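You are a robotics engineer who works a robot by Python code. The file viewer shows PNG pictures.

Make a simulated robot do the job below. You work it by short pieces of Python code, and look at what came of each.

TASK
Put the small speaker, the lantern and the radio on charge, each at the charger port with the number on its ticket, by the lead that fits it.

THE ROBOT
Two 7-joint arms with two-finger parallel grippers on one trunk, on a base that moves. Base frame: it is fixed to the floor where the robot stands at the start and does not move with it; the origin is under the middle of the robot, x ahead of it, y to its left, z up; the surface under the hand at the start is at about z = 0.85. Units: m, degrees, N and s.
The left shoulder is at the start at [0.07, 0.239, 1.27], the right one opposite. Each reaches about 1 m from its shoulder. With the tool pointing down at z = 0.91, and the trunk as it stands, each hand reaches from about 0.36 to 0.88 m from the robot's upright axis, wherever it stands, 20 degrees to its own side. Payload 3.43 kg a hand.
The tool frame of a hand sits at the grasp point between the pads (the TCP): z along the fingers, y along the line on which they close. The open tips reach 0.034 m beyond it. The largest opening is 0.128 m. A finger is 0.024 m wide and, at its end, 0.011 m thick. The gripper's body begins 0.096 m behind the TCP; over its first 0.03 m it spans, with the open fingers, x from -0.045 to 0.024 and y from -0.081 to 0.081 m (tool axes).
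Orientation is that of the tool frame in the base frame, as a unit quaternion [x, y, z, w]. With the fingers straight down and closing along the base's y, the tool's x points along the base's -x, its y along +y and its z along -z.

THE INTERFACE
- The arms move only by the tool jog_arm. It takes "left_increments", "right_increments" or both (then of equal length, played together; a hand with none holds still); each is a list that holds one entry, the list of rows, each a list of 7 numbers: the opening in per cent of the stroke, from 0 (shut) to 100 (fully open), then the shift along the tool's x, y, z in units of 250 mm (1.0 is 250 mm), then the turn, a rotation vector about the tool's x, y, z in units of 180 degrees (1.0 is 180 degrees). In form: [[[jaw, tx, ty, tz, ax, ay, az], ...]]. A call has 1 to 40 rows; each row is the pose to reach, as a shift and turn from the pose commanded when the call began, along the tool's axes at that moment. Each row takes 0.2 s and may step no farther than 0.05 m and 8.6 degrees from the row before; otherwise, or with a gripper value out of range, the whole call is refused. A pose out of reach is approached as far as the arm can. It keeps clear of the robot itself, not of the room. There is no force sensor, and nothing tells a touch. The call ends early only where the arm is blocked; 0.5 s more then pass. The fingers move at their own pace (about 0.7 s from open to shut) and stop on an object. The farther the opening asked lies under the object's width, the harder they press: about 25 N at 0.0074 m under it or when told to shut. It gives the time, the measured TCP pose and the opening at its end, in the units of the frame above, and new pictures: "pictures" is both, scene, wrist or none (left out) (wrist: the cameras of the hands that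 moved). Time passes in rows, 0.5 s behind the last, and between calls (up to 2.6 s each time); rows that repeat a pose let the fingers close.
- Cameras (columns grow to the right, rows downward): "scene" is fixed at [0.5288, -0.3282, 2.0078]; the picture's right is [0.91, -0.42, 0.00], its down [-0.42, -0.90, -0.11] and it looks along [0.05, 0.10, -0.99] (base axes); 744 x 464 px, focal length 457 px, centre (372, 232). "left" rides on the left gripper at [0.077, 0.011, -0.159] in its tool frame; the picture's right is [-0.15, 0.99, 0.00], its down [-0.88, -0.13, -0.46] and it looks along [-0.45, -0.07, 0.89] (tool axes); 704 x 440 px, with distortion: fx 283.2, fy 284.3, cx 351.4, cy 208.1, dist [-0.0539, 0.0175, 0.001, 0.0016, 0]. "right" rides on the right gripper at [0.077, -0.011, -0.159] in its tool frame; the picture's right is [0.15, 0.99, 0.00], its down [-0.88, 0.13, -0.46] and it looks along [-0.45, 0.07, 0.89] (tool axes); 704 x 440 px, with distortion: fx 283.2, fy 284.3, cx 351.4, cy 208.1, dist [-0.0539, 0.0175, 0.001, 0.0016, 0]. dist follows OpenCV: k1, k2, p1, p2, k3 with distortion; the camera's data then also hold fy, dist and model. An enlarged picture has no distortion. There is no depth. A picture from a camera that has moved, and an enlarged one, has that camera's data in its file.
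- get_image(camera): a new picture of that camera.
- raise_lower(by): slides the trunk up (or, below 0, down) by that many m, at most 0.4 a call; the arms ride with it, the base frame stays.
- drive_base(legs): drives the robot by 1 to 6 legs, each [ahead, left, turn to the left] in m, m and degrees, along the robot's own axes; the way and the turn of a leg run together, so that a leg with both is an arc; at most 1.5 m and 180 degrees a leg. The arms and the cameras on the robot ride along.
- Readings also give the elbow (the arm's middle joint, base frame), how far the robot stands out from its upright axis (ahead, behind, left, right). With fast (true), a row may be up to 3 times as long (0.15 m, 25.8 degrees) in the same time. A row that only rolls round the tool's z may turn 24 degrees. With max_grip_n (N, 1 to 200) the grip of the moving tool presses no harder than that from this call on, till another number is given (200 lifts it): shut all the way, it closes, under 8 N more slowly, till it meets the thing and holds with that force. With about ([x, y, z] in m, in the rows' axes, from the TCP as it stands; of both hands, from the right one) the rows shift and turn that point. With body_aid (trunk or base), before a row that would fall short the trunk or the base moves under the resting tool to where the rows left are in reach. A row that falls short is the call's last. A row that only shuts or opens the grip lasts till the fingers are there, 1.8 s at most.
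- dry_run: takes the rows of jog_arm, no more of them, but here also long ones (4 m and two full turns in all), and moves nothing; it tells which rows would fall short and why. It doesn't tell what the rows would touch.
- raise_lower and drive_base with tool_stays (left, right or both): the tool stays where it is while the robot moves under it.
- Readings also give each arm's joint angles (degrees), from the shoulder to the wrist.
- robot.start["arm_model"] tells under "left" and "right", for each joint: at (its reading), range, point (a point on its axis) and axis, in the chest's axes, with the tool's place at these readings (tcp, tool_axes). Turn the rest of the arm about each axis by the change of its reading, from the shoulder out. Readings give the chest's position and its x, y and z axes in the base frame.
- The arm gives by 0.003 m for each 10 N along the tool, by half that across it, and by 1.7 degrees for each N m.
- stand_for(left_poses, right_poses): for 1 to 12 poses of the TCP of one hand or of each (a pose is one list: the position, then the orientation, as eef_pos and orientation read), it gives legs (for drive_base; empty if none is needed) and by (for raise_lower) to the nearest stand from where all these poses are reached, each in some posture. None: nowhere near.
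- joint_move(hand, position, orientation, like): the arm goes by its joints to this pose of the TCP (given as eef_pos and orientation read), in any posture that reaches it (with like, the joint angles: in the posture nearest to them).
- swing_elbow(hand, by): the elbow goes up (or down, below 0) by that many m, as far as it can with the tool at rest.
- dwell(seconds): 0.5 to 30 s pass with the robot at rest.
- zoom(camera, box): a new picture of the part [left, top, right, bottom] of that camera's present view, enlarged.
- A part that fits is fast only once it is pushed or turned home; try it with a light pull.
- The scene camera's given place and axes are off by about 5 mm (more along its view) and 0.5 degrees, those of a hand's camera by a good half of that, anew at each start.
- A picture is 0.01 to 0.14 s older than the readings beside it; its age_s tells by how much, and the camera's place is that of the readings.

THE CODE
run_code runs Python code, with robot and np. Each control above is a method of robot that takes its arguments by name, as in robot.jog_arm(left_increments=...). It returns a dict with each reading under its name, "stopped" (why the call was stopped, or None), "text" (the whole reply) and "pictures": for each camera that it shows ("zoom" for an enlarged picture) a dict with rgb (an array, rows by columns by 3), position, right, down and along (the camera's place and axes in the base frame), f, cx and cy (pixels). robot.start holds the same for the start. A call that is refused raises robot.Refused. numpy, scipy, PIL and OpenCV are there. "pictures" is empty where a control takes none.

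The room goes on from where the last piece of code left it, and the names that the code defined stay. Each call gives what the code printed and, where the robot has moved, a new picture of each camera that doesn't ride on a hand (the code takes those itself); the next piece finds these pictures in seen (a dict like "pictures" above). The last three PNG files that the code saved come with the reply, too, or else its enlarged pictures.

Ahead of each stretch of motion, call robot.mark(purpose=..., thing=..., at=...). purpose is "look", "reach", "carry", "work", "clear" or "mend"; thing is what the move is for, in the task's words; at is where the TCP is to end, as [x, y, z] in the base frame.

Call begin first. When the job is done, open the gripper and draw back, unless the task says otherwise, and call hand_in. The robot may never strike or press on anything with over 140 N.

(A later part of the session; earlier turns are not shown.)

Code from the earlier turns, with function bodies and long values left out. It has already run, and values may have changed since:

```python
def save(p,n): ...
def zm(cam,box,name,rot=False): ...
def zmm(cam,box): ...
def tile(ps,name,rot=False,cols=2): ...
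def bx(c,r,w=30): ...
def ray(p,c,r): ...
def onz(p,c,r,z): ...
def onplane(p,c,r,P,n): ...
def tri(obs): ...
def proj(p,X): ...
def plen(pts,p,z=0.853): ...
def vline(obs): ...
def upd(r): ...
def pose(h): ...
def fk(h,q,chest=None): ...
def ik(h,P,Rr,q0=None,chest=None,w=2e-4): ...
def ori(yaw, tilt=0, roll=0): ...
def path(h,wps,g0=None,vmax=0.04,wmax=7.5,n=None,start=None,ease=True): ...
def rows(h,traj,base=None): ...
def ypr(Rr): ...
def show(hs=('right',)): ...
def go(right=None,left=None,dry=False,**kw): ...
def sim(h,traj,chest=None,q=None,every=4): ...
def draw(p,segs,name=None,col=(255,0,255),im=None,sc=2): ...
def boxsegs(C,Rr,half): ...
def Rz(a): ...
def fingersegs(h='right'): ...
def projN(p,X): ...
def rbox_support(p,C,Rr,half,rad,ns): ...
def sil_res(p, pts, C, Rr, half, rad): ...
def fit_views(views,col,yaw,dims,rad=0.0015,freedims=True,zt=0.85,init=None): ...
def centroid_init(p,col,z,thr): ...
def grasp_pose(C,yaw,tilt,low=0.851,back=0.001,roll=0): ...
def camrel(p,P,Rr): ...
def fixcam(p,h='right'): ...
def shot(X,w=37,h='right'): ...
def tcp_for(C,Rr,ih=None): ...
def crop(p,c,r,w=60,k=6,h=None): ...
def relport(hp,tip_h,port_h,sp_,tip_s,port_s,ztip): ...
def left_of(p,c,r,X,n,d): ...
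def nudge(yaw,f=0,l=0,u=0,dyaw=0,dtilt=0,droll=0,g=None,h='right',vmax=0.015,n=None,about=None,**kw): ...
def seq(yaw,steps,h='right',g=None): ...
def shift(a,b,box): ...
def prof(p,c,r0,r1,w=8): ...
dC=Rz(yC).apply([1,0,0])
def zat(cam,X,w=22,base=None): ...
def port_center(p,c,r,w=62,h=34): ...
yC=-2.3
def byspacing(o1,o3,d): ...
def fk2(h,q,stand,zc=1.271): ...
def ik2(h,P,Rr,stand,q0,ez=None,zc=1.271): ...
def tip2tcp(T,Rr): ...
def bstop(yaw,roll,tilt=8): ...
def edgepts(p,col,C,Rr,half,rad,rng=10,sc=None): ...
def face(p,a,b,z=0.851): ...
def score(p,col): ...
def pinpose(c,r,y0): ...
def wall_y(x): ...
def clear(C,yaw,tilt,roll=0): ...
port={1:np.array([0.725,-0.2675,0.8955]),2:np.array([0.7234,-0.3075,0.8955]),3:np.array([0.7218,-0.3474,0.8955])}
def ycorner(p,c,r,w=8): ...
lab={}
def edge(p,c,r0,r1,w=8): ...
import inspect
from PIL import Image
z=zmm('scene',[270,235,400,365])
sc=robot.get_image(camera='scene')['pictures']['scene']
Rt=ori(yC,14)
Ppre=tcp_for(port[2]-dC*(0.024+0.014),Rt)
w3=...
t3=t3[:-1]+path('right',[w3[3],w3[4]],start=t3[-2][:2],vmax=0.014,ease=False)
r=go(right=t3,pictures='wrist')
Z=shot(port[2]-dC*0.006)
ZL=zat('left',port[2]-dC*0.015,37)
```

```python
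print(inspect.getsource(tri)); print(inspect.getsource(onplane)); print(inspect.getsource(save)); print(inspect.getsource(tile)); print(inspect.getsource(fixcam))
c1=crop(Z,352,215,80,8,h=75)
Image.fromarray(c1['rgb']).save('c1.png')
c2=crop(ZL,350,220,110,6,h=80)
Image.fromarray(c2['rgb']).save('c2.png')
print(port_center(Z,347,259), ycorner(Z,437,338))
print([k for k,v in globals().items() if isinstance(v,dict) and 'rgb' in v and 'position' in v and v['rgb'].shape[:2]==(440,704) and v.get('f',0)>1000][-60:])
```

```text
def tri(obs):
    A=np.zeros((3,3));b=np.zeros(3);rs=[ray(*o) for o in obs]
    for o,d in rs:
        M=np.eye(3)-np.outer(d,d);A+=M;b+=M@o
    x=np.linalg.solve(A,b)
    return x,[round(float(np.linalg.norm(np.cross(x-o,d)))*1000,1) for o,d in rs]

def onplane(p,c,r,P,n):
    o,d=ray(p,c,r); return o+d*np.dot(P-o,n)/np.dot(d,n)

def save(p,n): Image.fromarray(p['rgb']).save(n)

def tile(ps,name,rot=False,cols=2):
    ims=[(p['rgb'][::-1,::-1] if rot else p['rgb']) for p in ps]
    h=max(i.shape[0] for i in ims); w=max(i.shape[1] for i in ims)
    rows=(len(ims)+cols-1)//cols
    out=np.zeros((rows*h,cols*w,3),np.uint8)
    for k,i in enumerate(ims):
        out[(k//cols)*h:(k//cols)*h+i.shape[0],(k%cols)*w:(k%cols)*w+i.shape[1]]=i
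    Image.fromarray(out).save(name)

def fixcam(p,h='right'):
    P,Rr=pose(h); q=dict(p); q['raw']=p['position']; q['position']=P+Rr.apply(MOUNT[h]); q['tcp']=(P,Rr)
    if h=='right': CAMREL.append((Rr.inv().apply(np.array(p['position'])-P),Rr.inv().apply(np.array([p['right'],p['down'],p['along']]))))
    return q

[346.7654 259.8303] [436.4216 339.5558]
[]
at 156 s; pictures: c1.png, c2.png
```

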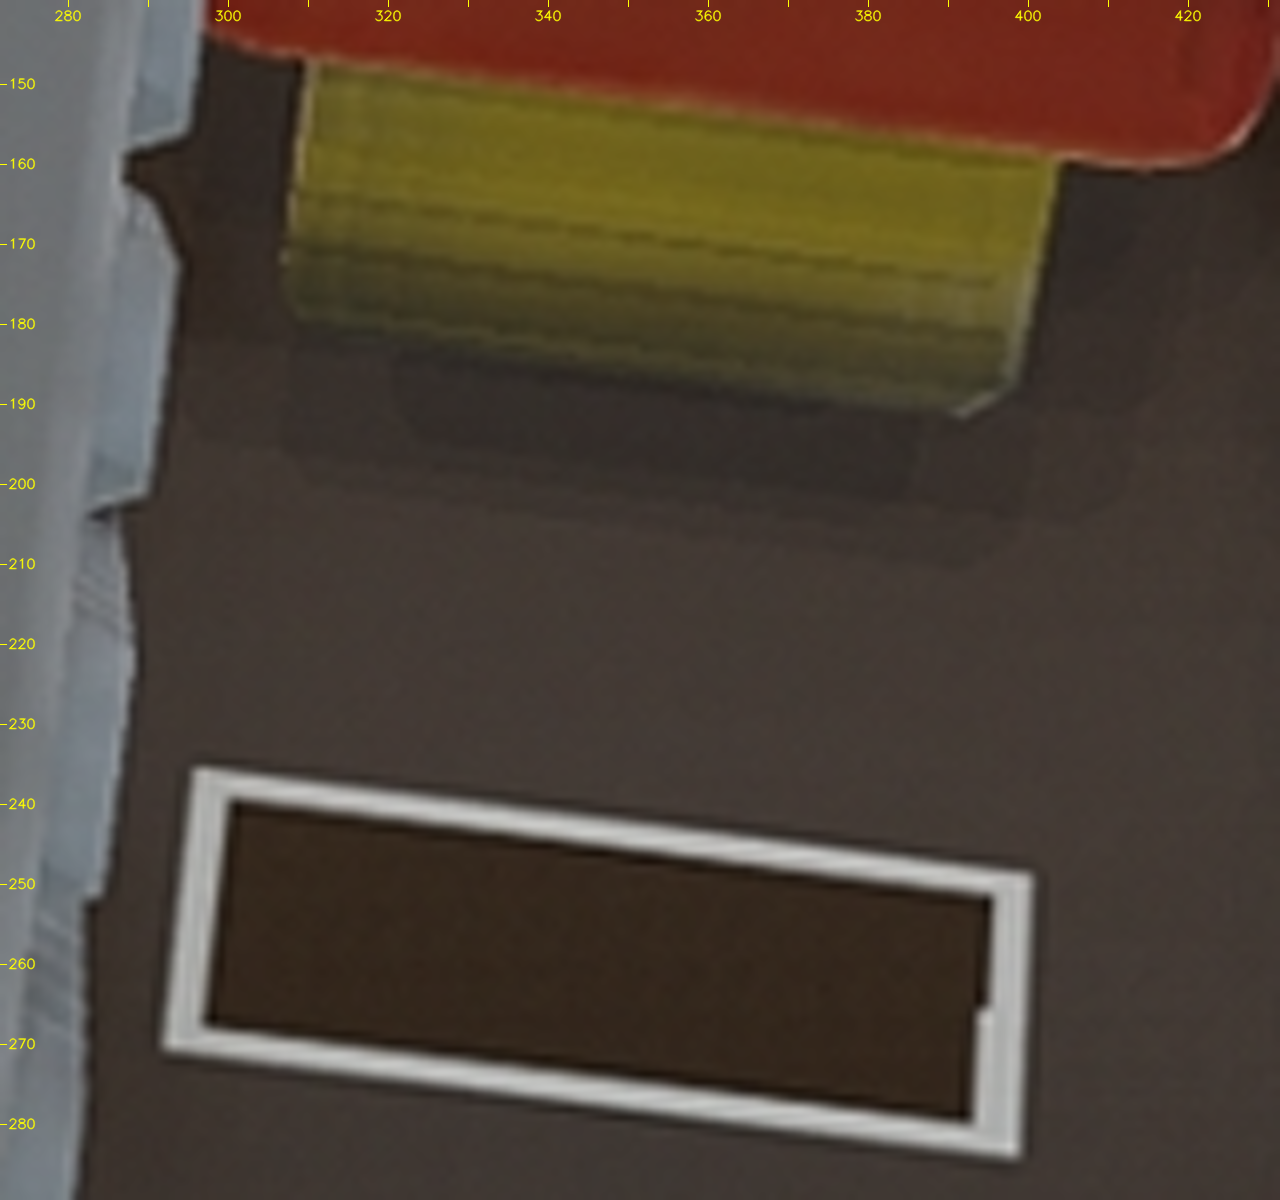

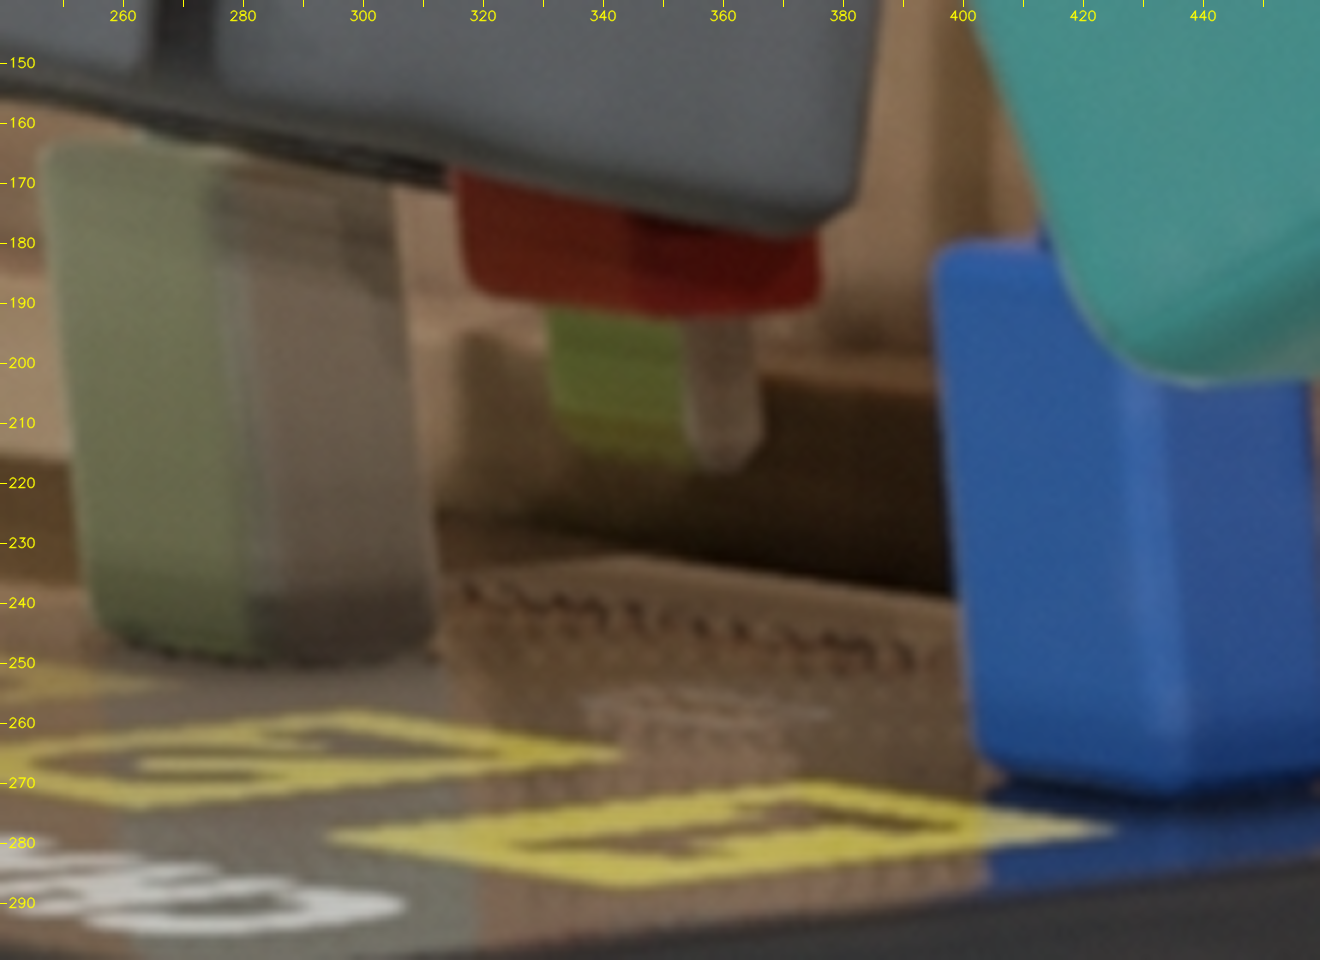

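```python
from scipy.optimize import least_squares
Y=Rz(yC)
def jac(p,X):
    return np.array([(proj(p,X+Y.apply(e)*0.001)-proj(p,X)) for e in np.eye(3)]).T
X0=port[2].copy()
print('Z',jac(Z,X0).round(2),proj(Z,X0)); print('ZL',jac(ZL,X0).round(2),proj(ZL,X0))
# port from right view on plane z
print('port from right, z=.8955',onz(Z,346.77,259.83,0.8955),' on face',onplane(Z,346.77,259.83,np.array([0.7234,-0.3075,0.8955]),dC))
# left view: label corners
for nm,c in dict(l2l=(298,257.8),l2r=(344.5,265.5),l1l=(375,269.5),l1r=(426,277.5)).items():
    X=X0+Y.apply(lab[nm]-np.array([0,0.040,0])); print(nm,proj(ZL,X).round(1),c,(np.array(c)-proj(ZL,X)).round(1))
print('l2r right',proj(Z,X0+Y.apply(lab['l2r']-np.array([0,0.040,0])))-proj(Z,X0),np.array([436.42,339.56])-[346.77,259.83])
def rel(Z,pZ,tZ,ZL,pL_,tL,dtop=0.0019):
    X1=onz(Z,*pZ,0.8955)
    oL=np.array(pL_)-proj(ZL,X1)
    def res(v):
        T=X1+Y.apply(v/1000.)
        return np.r_[proj(Z,T+[0,0,dtop])-tZ,(proj(ZL,T)+oL-tL)]
    s=least_squares(res,np.array([-14.,0,0])); return s.x.round(2),s.fun.round(1)
print(rel(Z,(346.77,259.83),(352.0,186.0),ZL,(357,257.2),(349.5,216.3)))
g=ZL['rgb'].astype(float); 
im=np.clip((g-60)*2.5,0,255).astype(np.uint8)
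c2=crop(dict(rgb=im),352,230,60,11,h=45); Image.fromarray(c2['rgb']).save('c2.png')
```

```text
Z [[-0.89  7.23 -0.42]
 [ 5.16  0.92  5.09]] [347.3219 252.1095]
ZL [[ 0.31  1.85 -2.67]
 [ 2.82  0.28  0.28]] [362.592  266.6401]
port from right, z=.8955 [ 0.7249 -0.3074  0.8955]  on face [ 0.7234 -0.3075  0.897 ]
l2l [304.7 266.7] (298, 257.8) [-6.7 -8.9]
l2r [351.6 274.1] (344.5, 265.5) [-7.1 -8.6]
l1l [381.1 278.6] (375, 269.5) [-6.1 -9.1]
l1r [431.1 286.6] (426, 277.5) [-5.1 -9.1]
l2r right [90.2881 79.9345] [89.65 79.73]
(array([-14.98,  -1.12,  -0.24]), array([-0.4,  0.8,  1.5, -1.9]))
at 156 s; pictures: c2.png
```

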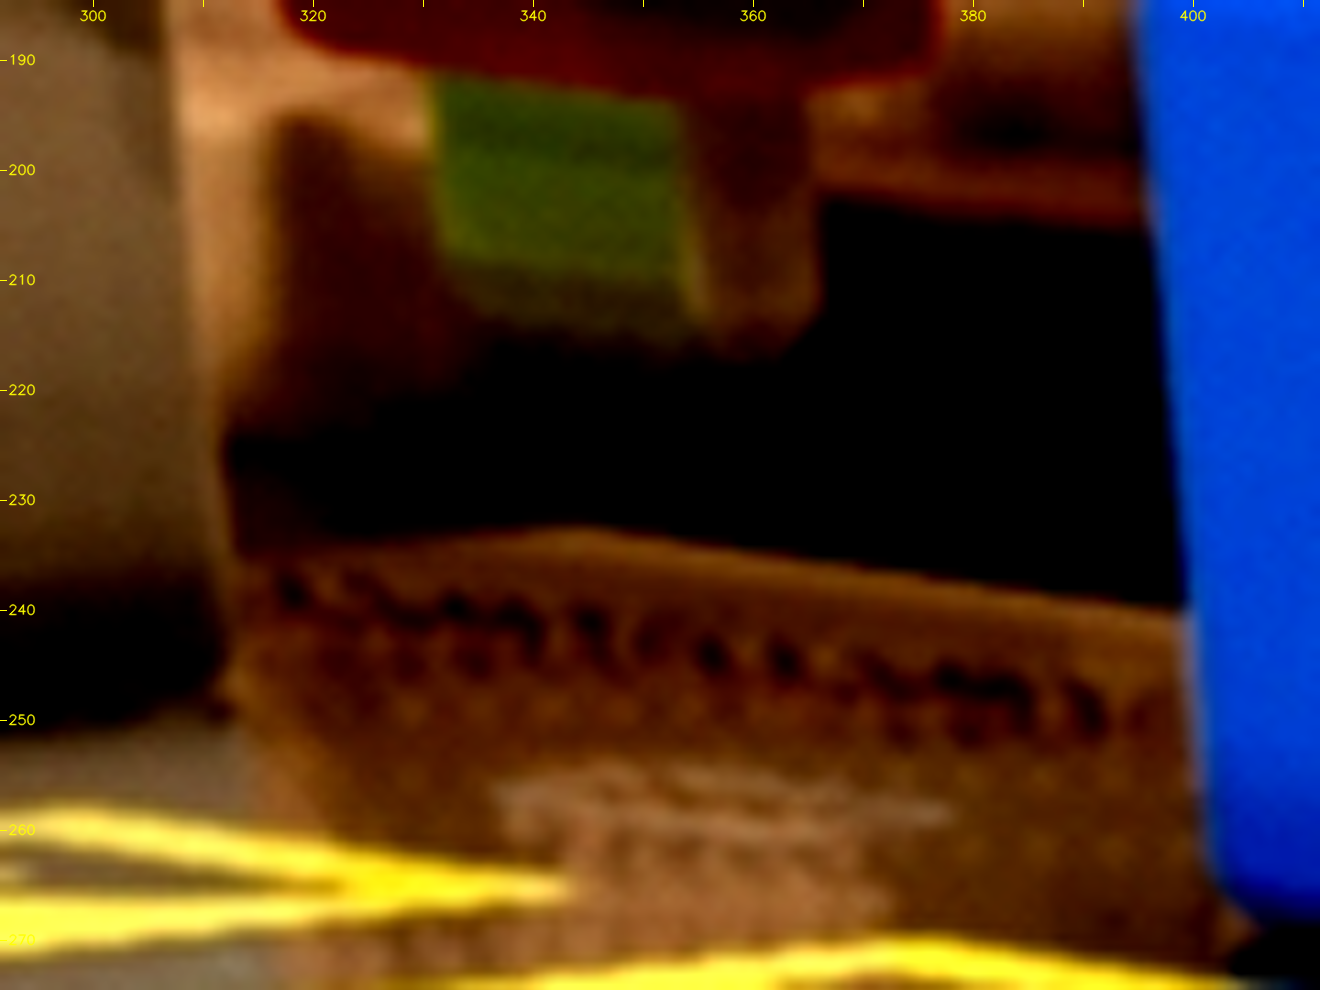

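```python
robot.mark(purpose='work',thing="plug the radio's lead into charger port 2",at=[0.700,-0.306,0.925])
t=nudge(yC,f=0.0123,l=0.00115,u=0.0,dyaw=0.25,vmax=0.008)
r=go(right=t)
Z=shot(port[2]-dC*0.002); ZL=zat('left',port[2]-dC*0.015,37)
c1=crop(Z,352,225,80,8,h=60); Image.fromarray(c1['rgb']).save('c1.png')
c2=crop(ZL,352,245,80,8,h=50); Image.fromarray(c2['rgb']).save('c2.png')
```

```text
right [ 0.6885 -0.3051  0.9246] yaw/tilt/roll [-2.46 13.79 -0.28] grip 0.0168 q [91.8, 24.9, -110.5, 78.4, -93.6, 59.8, -141.2] elbow [0.3391, -0.4469, 1.2658]
t 157.6 stopped None out [0.776, 0.299, 0.663, 0.476] chest [0.0337, 0.0826, 1.2629]
at 158 s; pictures: scene, c1.png, c2.png
```

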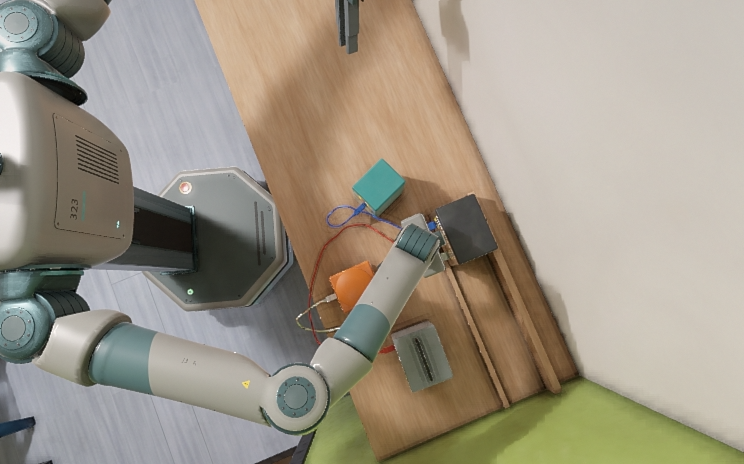

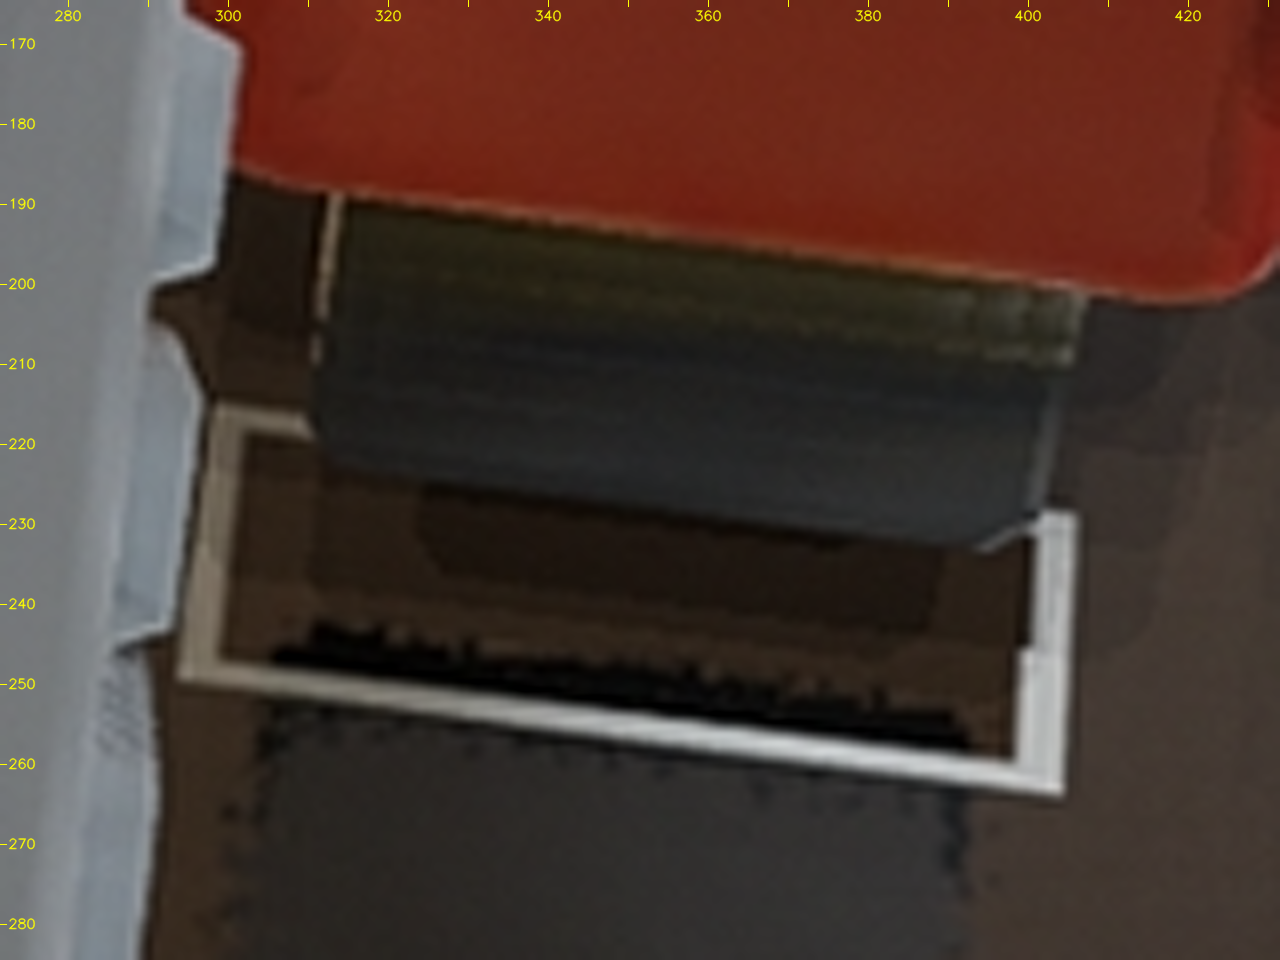

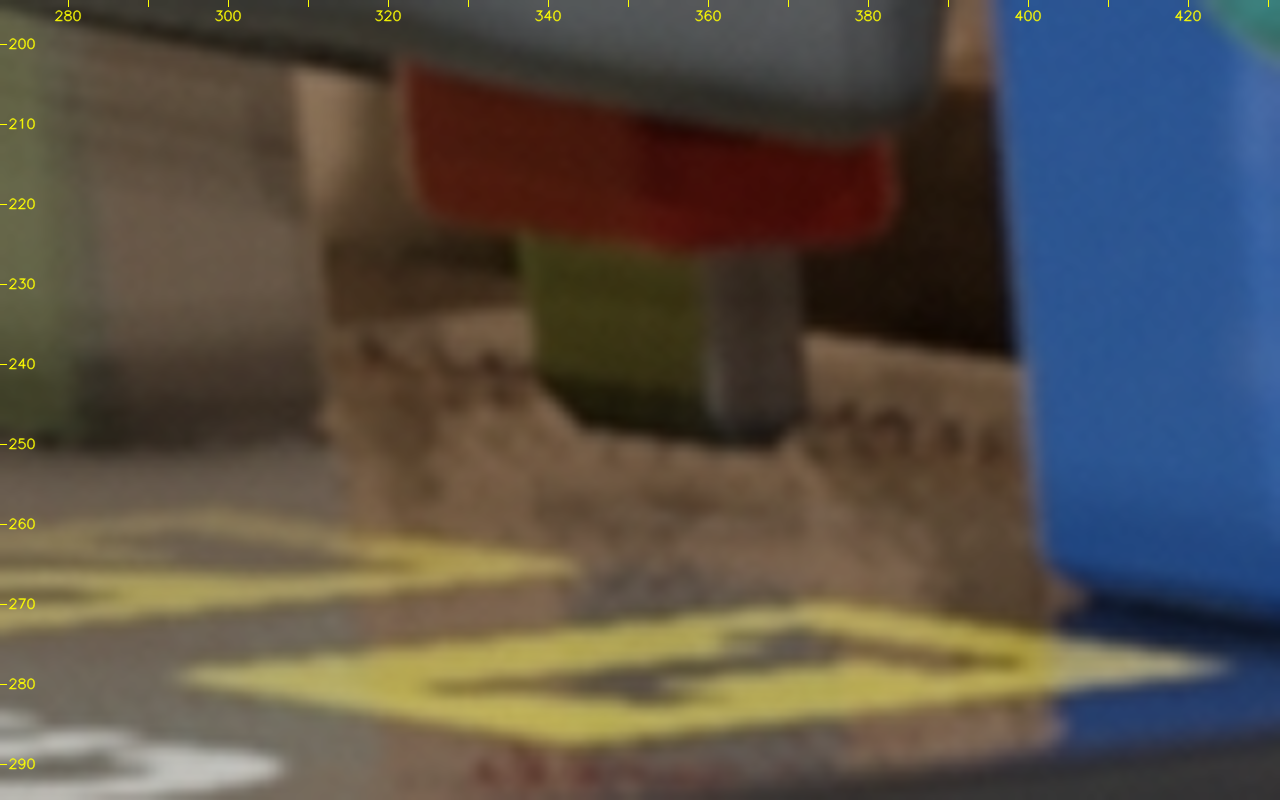

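```python
r=go(right=seq(yC,[(1.0,-0.2,0.3),(2.5,-0.2,0.3),(4.0,-0.2,0.3),(5.0,-0.2,0.3)]))
Z=shot(port[2]-dC*0.002); ZL=zat('left',port[2]-dC*0.015,37)
c1=crop(Z,352,225,80,8,h=60); Image.fromarray(c1['rgb']).save('c1.png')
c2=crop(ZL,352,245,80,8,h=50); Image.fromarray(c2['rgb']).save('c2.png')
print(prof(Z,352,150,400))
```

```text
right [ 0.6923 -0.306   0.9242] yaw/tilt/roll [-2.43 13.67 -0.05] grip 0.0168 q [91.6, 24.3, -110.3, 77.0, -93.1, 60.0, -142.1] elbow [0.3418, -0.442, 1.2632]
t 158.6 stopped None out [0.78, 0.299, 0.663, 0.472] chest [0.0333, 0.0826, 1.2629]
[(215, 27), (245, 6), (250, 30), (254, 26), (279, 7), (304, 53), (329, 40), (381, 23)]
at 159 s; pictures: scene, c1.png, c2.png
```

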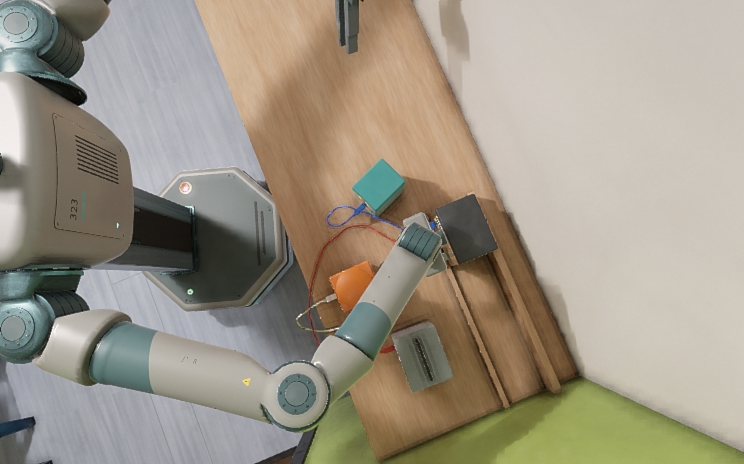

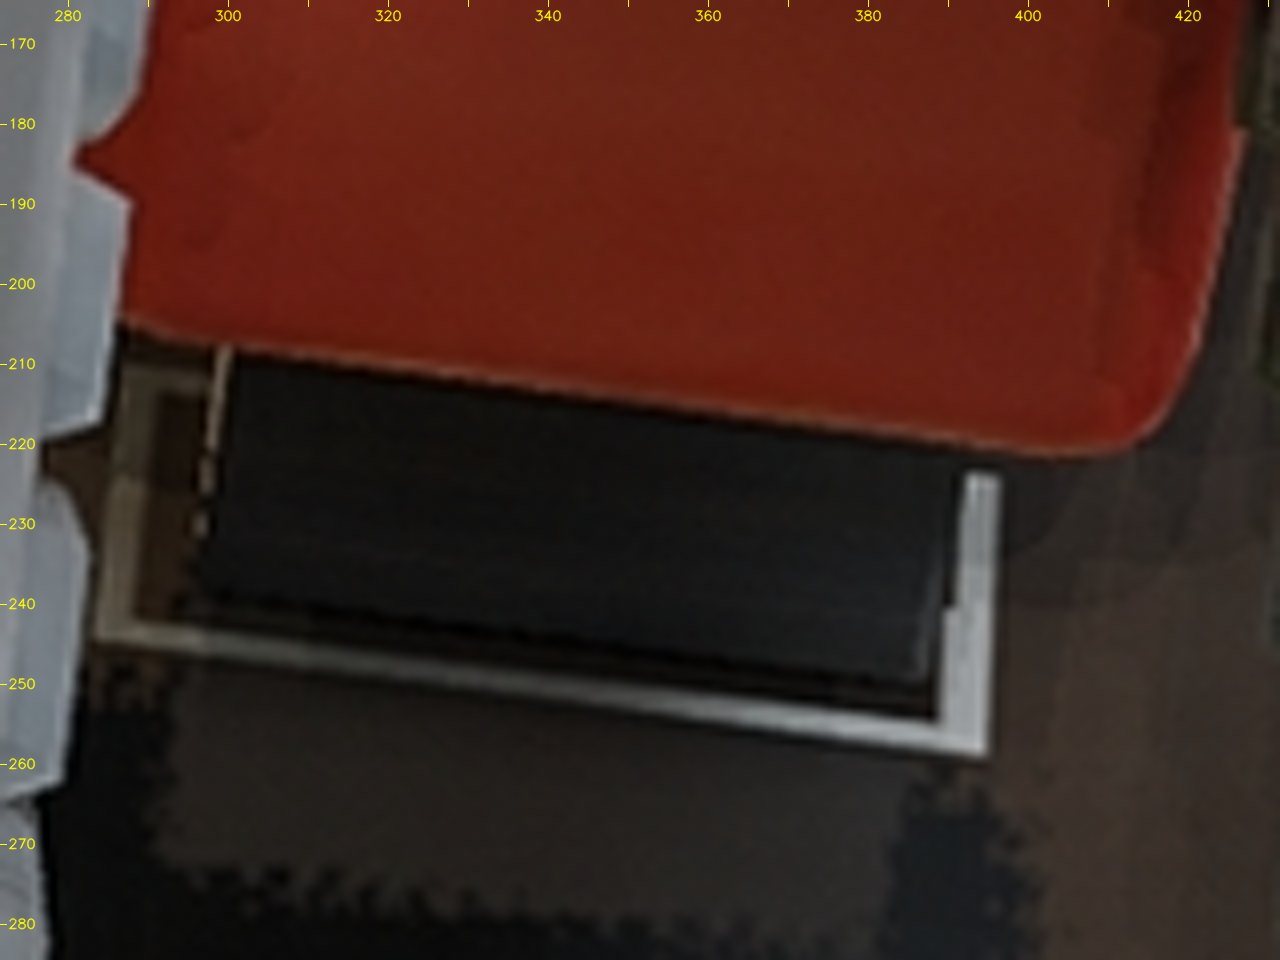

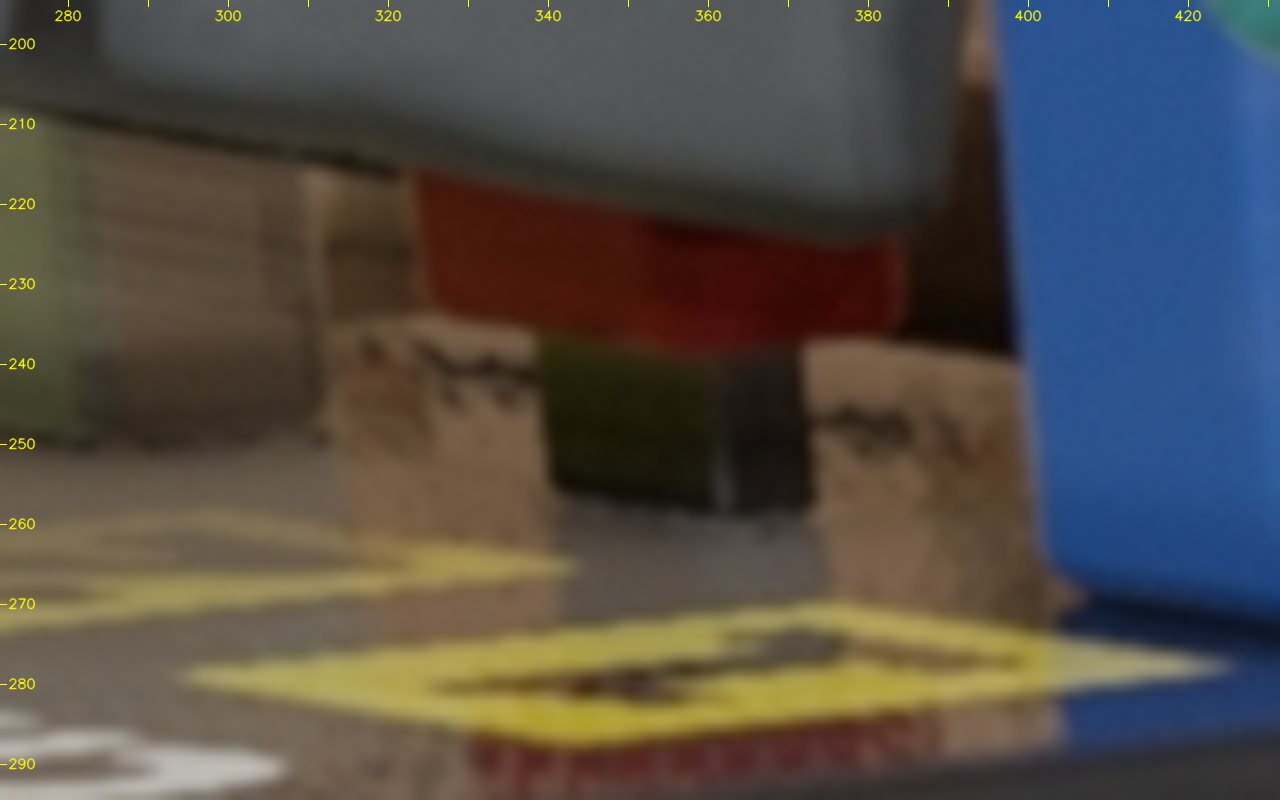

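```python
P_in,R_in=pose('right')
r=go(right=seq(yC,[(2,0,0),(5,0,0),(8,0,0),(11,0,0),(13,0,0),(14,0,0)]))
Z=shot(port[2]-dC*0.002); ZL=zat('left',port[2]-dC*0.015,37)
c1=crop(Z,352,245,110,6,h=80); Image.fromarray(c1['rgb']).save('c1.png')
c2=crop(ZL,352,225,130,5,h=80); Image.fromarray(c2['rgb']).save('c2.png')
print(prof(Z,352,150,400))
```

```text
right [ 0.6997 -0.3075  0.9254] yaw/tilt/roll [-2.43 12.75 -0.07] grip 0.0168 q [90.9, 22.6, -109.7, 72.9, -91.1, 61.1, -145.2] elbow [0.3524, -0.434, 1.2576]
t 160.1 stopped None out [0.79, 0.299, 0.662, 0.46] chest [0.0315, 0.0824, 1.2626]
[(260, 9), (264, 10), (305, 31), (329, 35), (380, 19)]
at 160 s; pictures: scene, c1.png, c2.png
```

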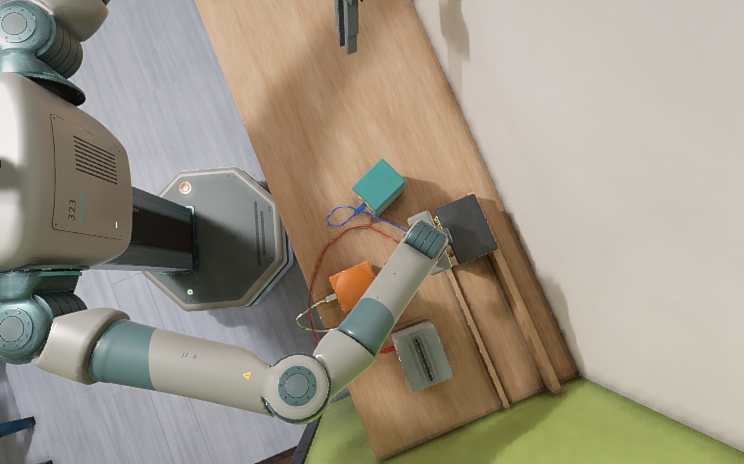

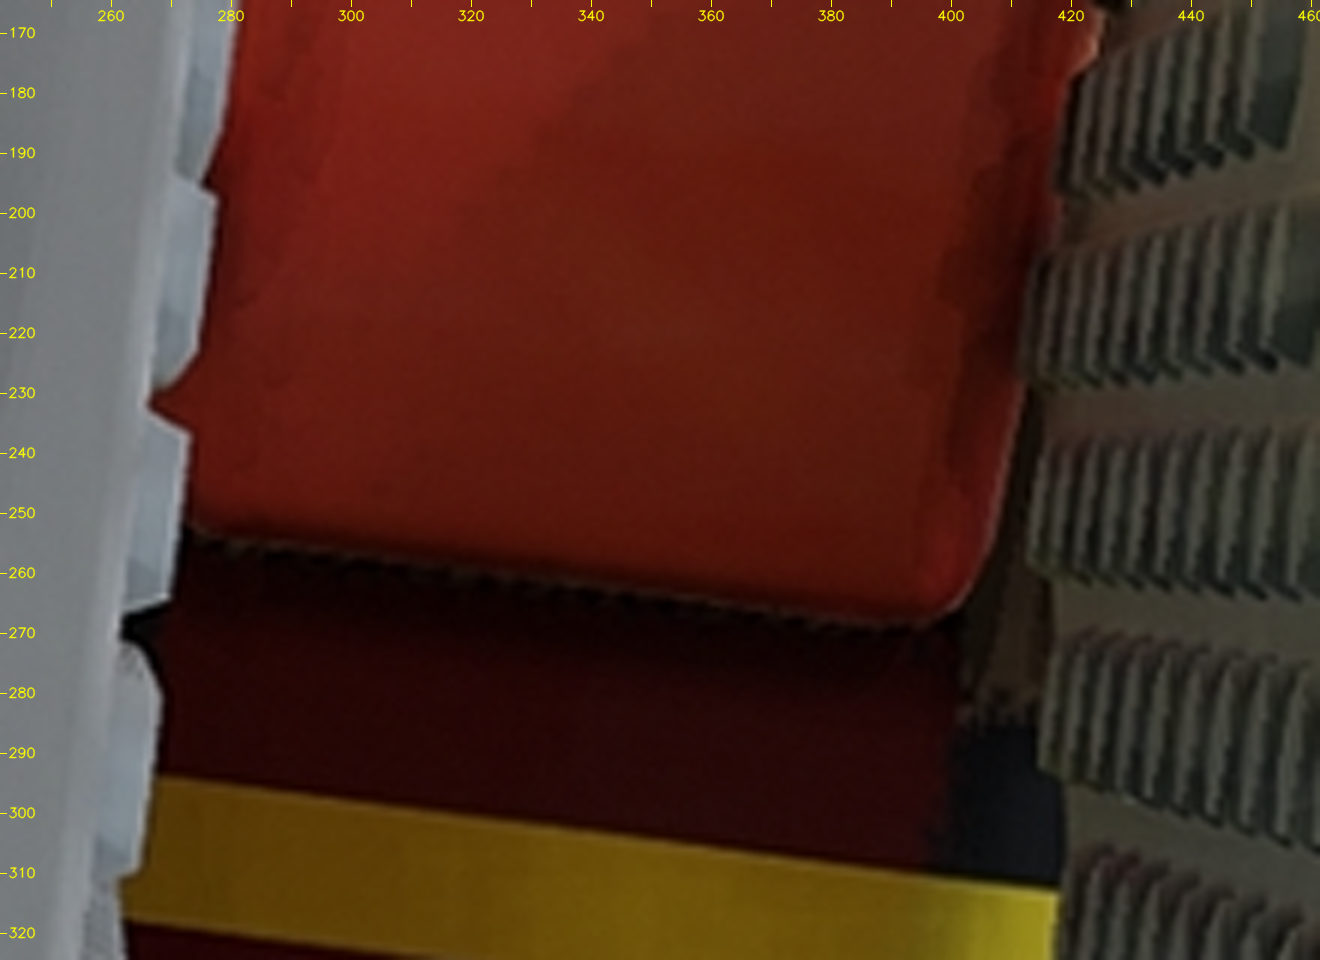

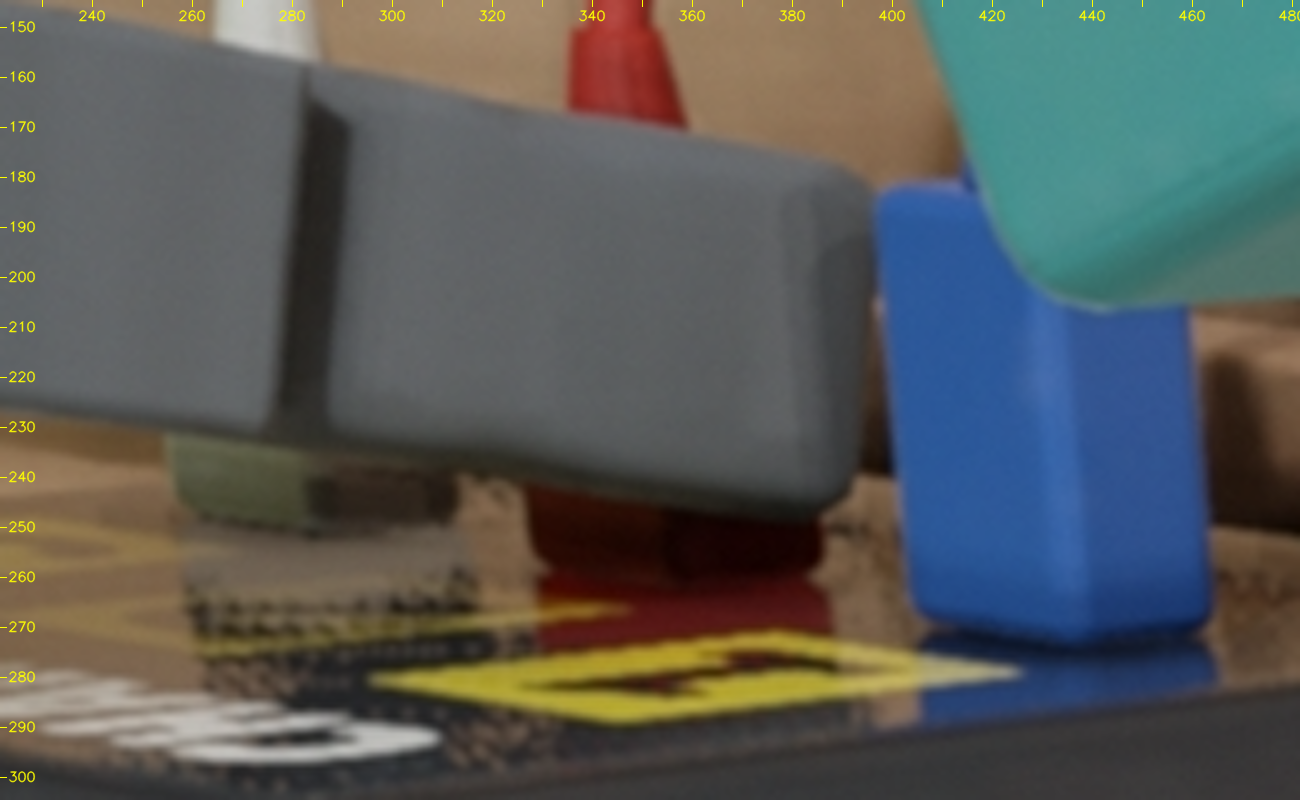

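```python
print(P_in, pose('right')[0], Rz(yC).inv().apply(pose('right')[0]-P_in)*1000)
```

```text
[ 0.6923 -0.306   0.9242] [ 0.6997 -0.3075  0.9254] [ 7.4542 -1.2018  1.2   ]
at 160 s; pictures: none, as the robot has not moved
```

```python
robot.mark(purpose='work',thing="light pull on the radio's lead at charger port 2",at=[0.698,-0.307,0.925])
r=go(right=seq(yC,[(-4,0,0),(-8,0,0),(-10,0,0)]))
Z=shot(port[2]-dC*0.002); ZL=zat('left',port[2]-dC*0.015,37)
c1=crop(Z,352,245,110,6,h=80); Image.fromarray(c1['rgb']).save('c1.png')
c2=crop(ZL,352,225,130,5,h=80); Image.fromarray(c2['rgb']).save('c2.png')
print(prof(Z,352,150,400)); print(Rz(yC).inv().apply(pose('right')[0]-P_in)*1000)
```

```text
right [ 0.6992 -0.3073  0.9263] yaw/tilt/roll [-2.46 14.03 -0.27] grip 0.0168 q [91.3, 23.8, -110.0, 75.6, -93.0, 60.0, -142.9] elbow [0.3452, -0.4377, 1.2625]
t 161.0 stopped None out [0.787, 0.299, 0.663, 0.468] chest [0.0348, 0.0824, 1.2634]
[(263, 9), (267, 8), (309, 34), (334, 34), (389, 16)]
[ 6.9466 -1.022   2.1   ]
at 161 s; pictures: scene, c1.png, c2.png
```

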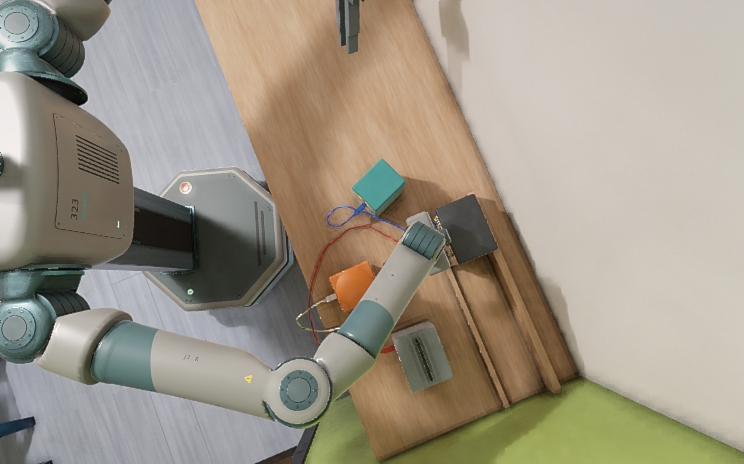

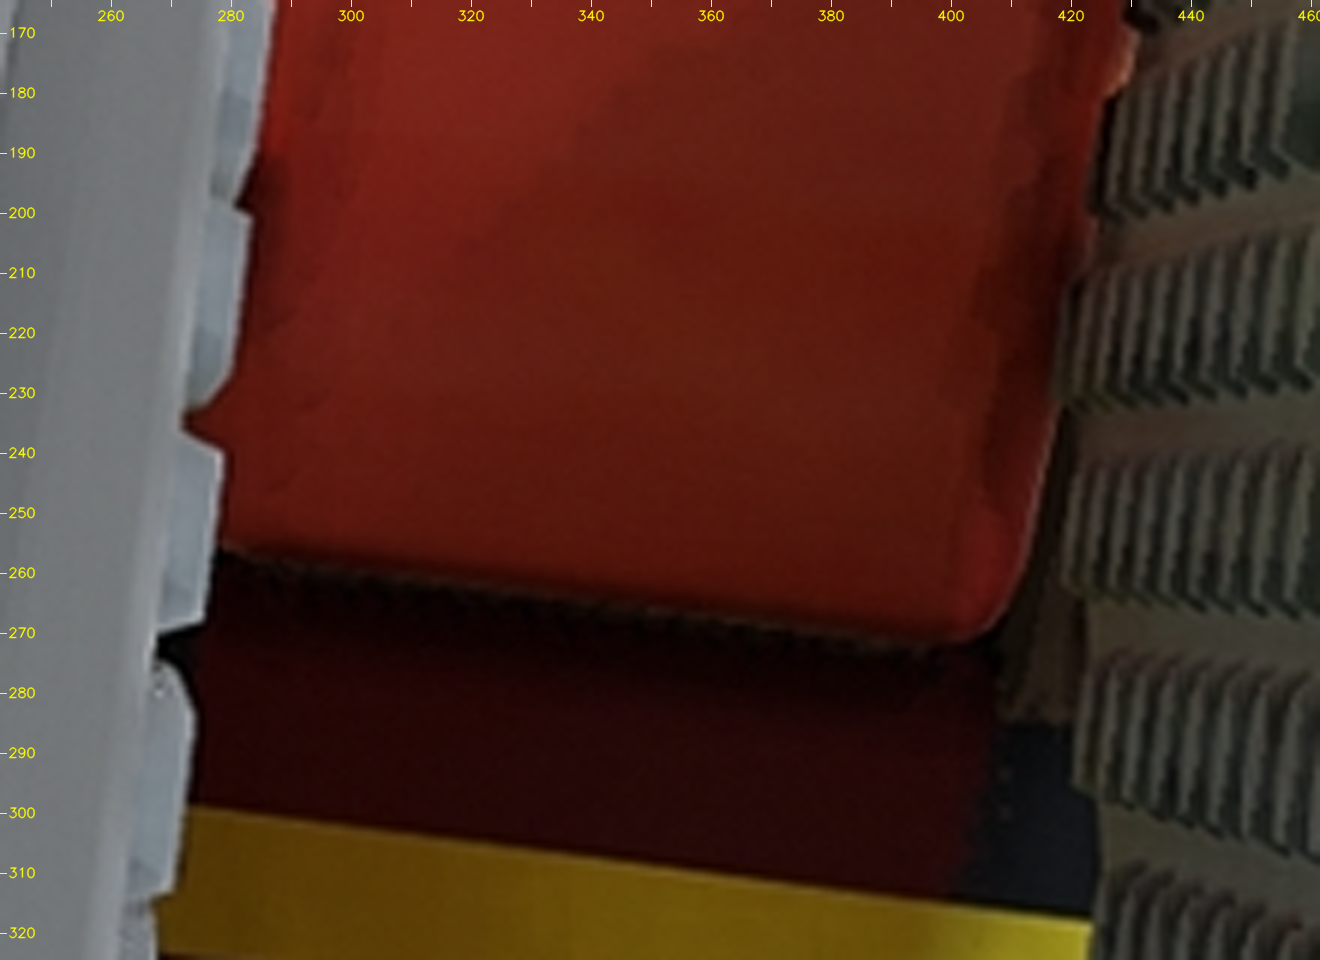

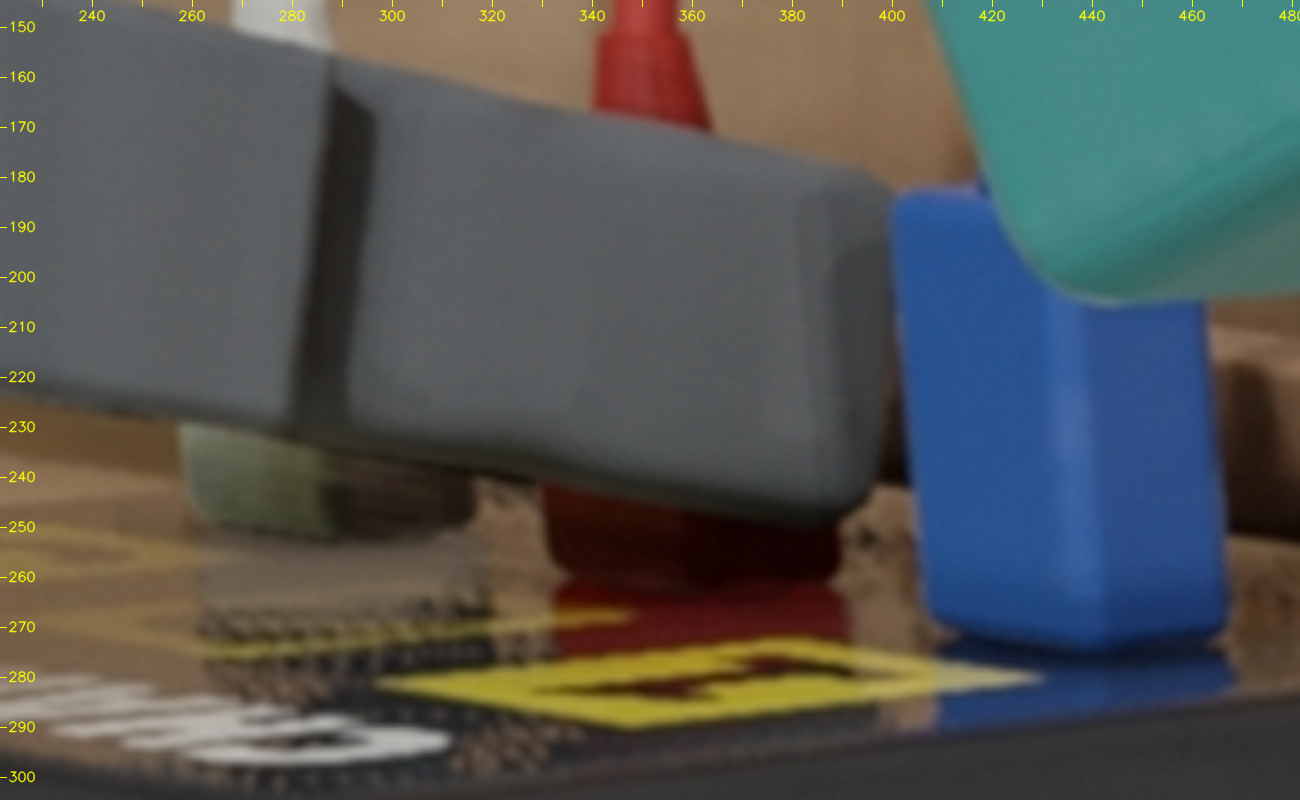

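```python
P,Rr=pose('right')
Pend=np.array([0.60,-0.29,1.16])
robot.mark(purpose='clear',thing="the radio's lead at charger port 2",at=[float(x) for x in Pend])
P1=P+Rz(yC).apply([0.0028,0,0])
up=-Rr.apply([0,0,1])
t=[(P1,Rr,0.0),(P1,Rr,0.025),(P1+up*0.004,Rr,0.025),(P1+up*0.014,Rr,0.025),(P1+up*0.032,Rr,0.025)]
t2=path('right',[(P1+up*0.10,Rr,0.04),(Pend,ori(yC,14),0.08)],g0=0.025,start=t[-1][:2],vmax=0.035,ease=False)
t2=t2[:-1]+[((t2[-2][0]+2*Pend)/3,t2[-1][1],0.08),t2[-1]]
q=sim('right',t+t2,every=2)
r=go(right=t+t2,pictures='both')
Image.fromarray(r['pictures']['right']['rgb']).resize((1408,880),Image.LANCZOS).save('right_now.png')
r3=robot.get_image(camera='left')
ZL=zat('left',port[2]-dC*0.015,37); save(ZL,'ZL.png')
r4=robot.get_image(camera='scene')
Image.fromarray(r4['pictures']['scene']['rgb']).resize((1488,928),Image.LANCZOS).save('scene_now.png')
```

```text
0 [ 0.702 -0.307  0.926] [  91.   23. -110.   73.  -92.   60. -145.] 0.0 elbow [ 0.35  -0.433  1.258]
2 [ 0.701 -0.307  0.93 ] [  91.   23. -110.   74.  -92.   60. -144.] 0.0 elbow [ 0.349 -0.434  1.261]
4 [ 0.694 -0.307  0.957] [  94.   25. -109.   77.  -91.   62. -143.] 0.0 elbow [ 0.343 -0.442  1.278]
6 [ 0.679 -0.306  1.02 ] [  99.   27. -108.   82.  -89.   66. -142.] 0.0 elbow [ 0.327 -0.455  1.316]
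8 [ 0.654 -0.302  1.079] [ 104.   30. -106.   88.  -86.   71. -140.] 0.0 elbow [ 0.307 -0.467  1.351]
10 [ 0.62  -0.295  1.134] [ 110.   33. -105.   94.  -83.   75. -137.] 0.0 elbow [ 0.282 -0.479  1.383]
12 [ 0.6  -0.29  1.16] [ 112.   34. -104.   98.  -82.   77. -135.] 0.0 elbow [ 0.268 -0.484  1.398]
right [ 0.5983 -0.2902  1.1576] yaw/tilt/roll [-1.83 13.89  0.11] grip 0.0803 q [112.5, 34.8, -103.8, 98.9, -81.8, 76.5, -135.1] elbow [0.2634, -0.4865, 1.3986]
t 164.3 stopped None out [0.697, 0.299, 0.663, 0.535] chest [0.0339, 0.0823, 1.2641]
at 164 s; pictures: scene, right_now.png, ZL.png, scene_now.png
```

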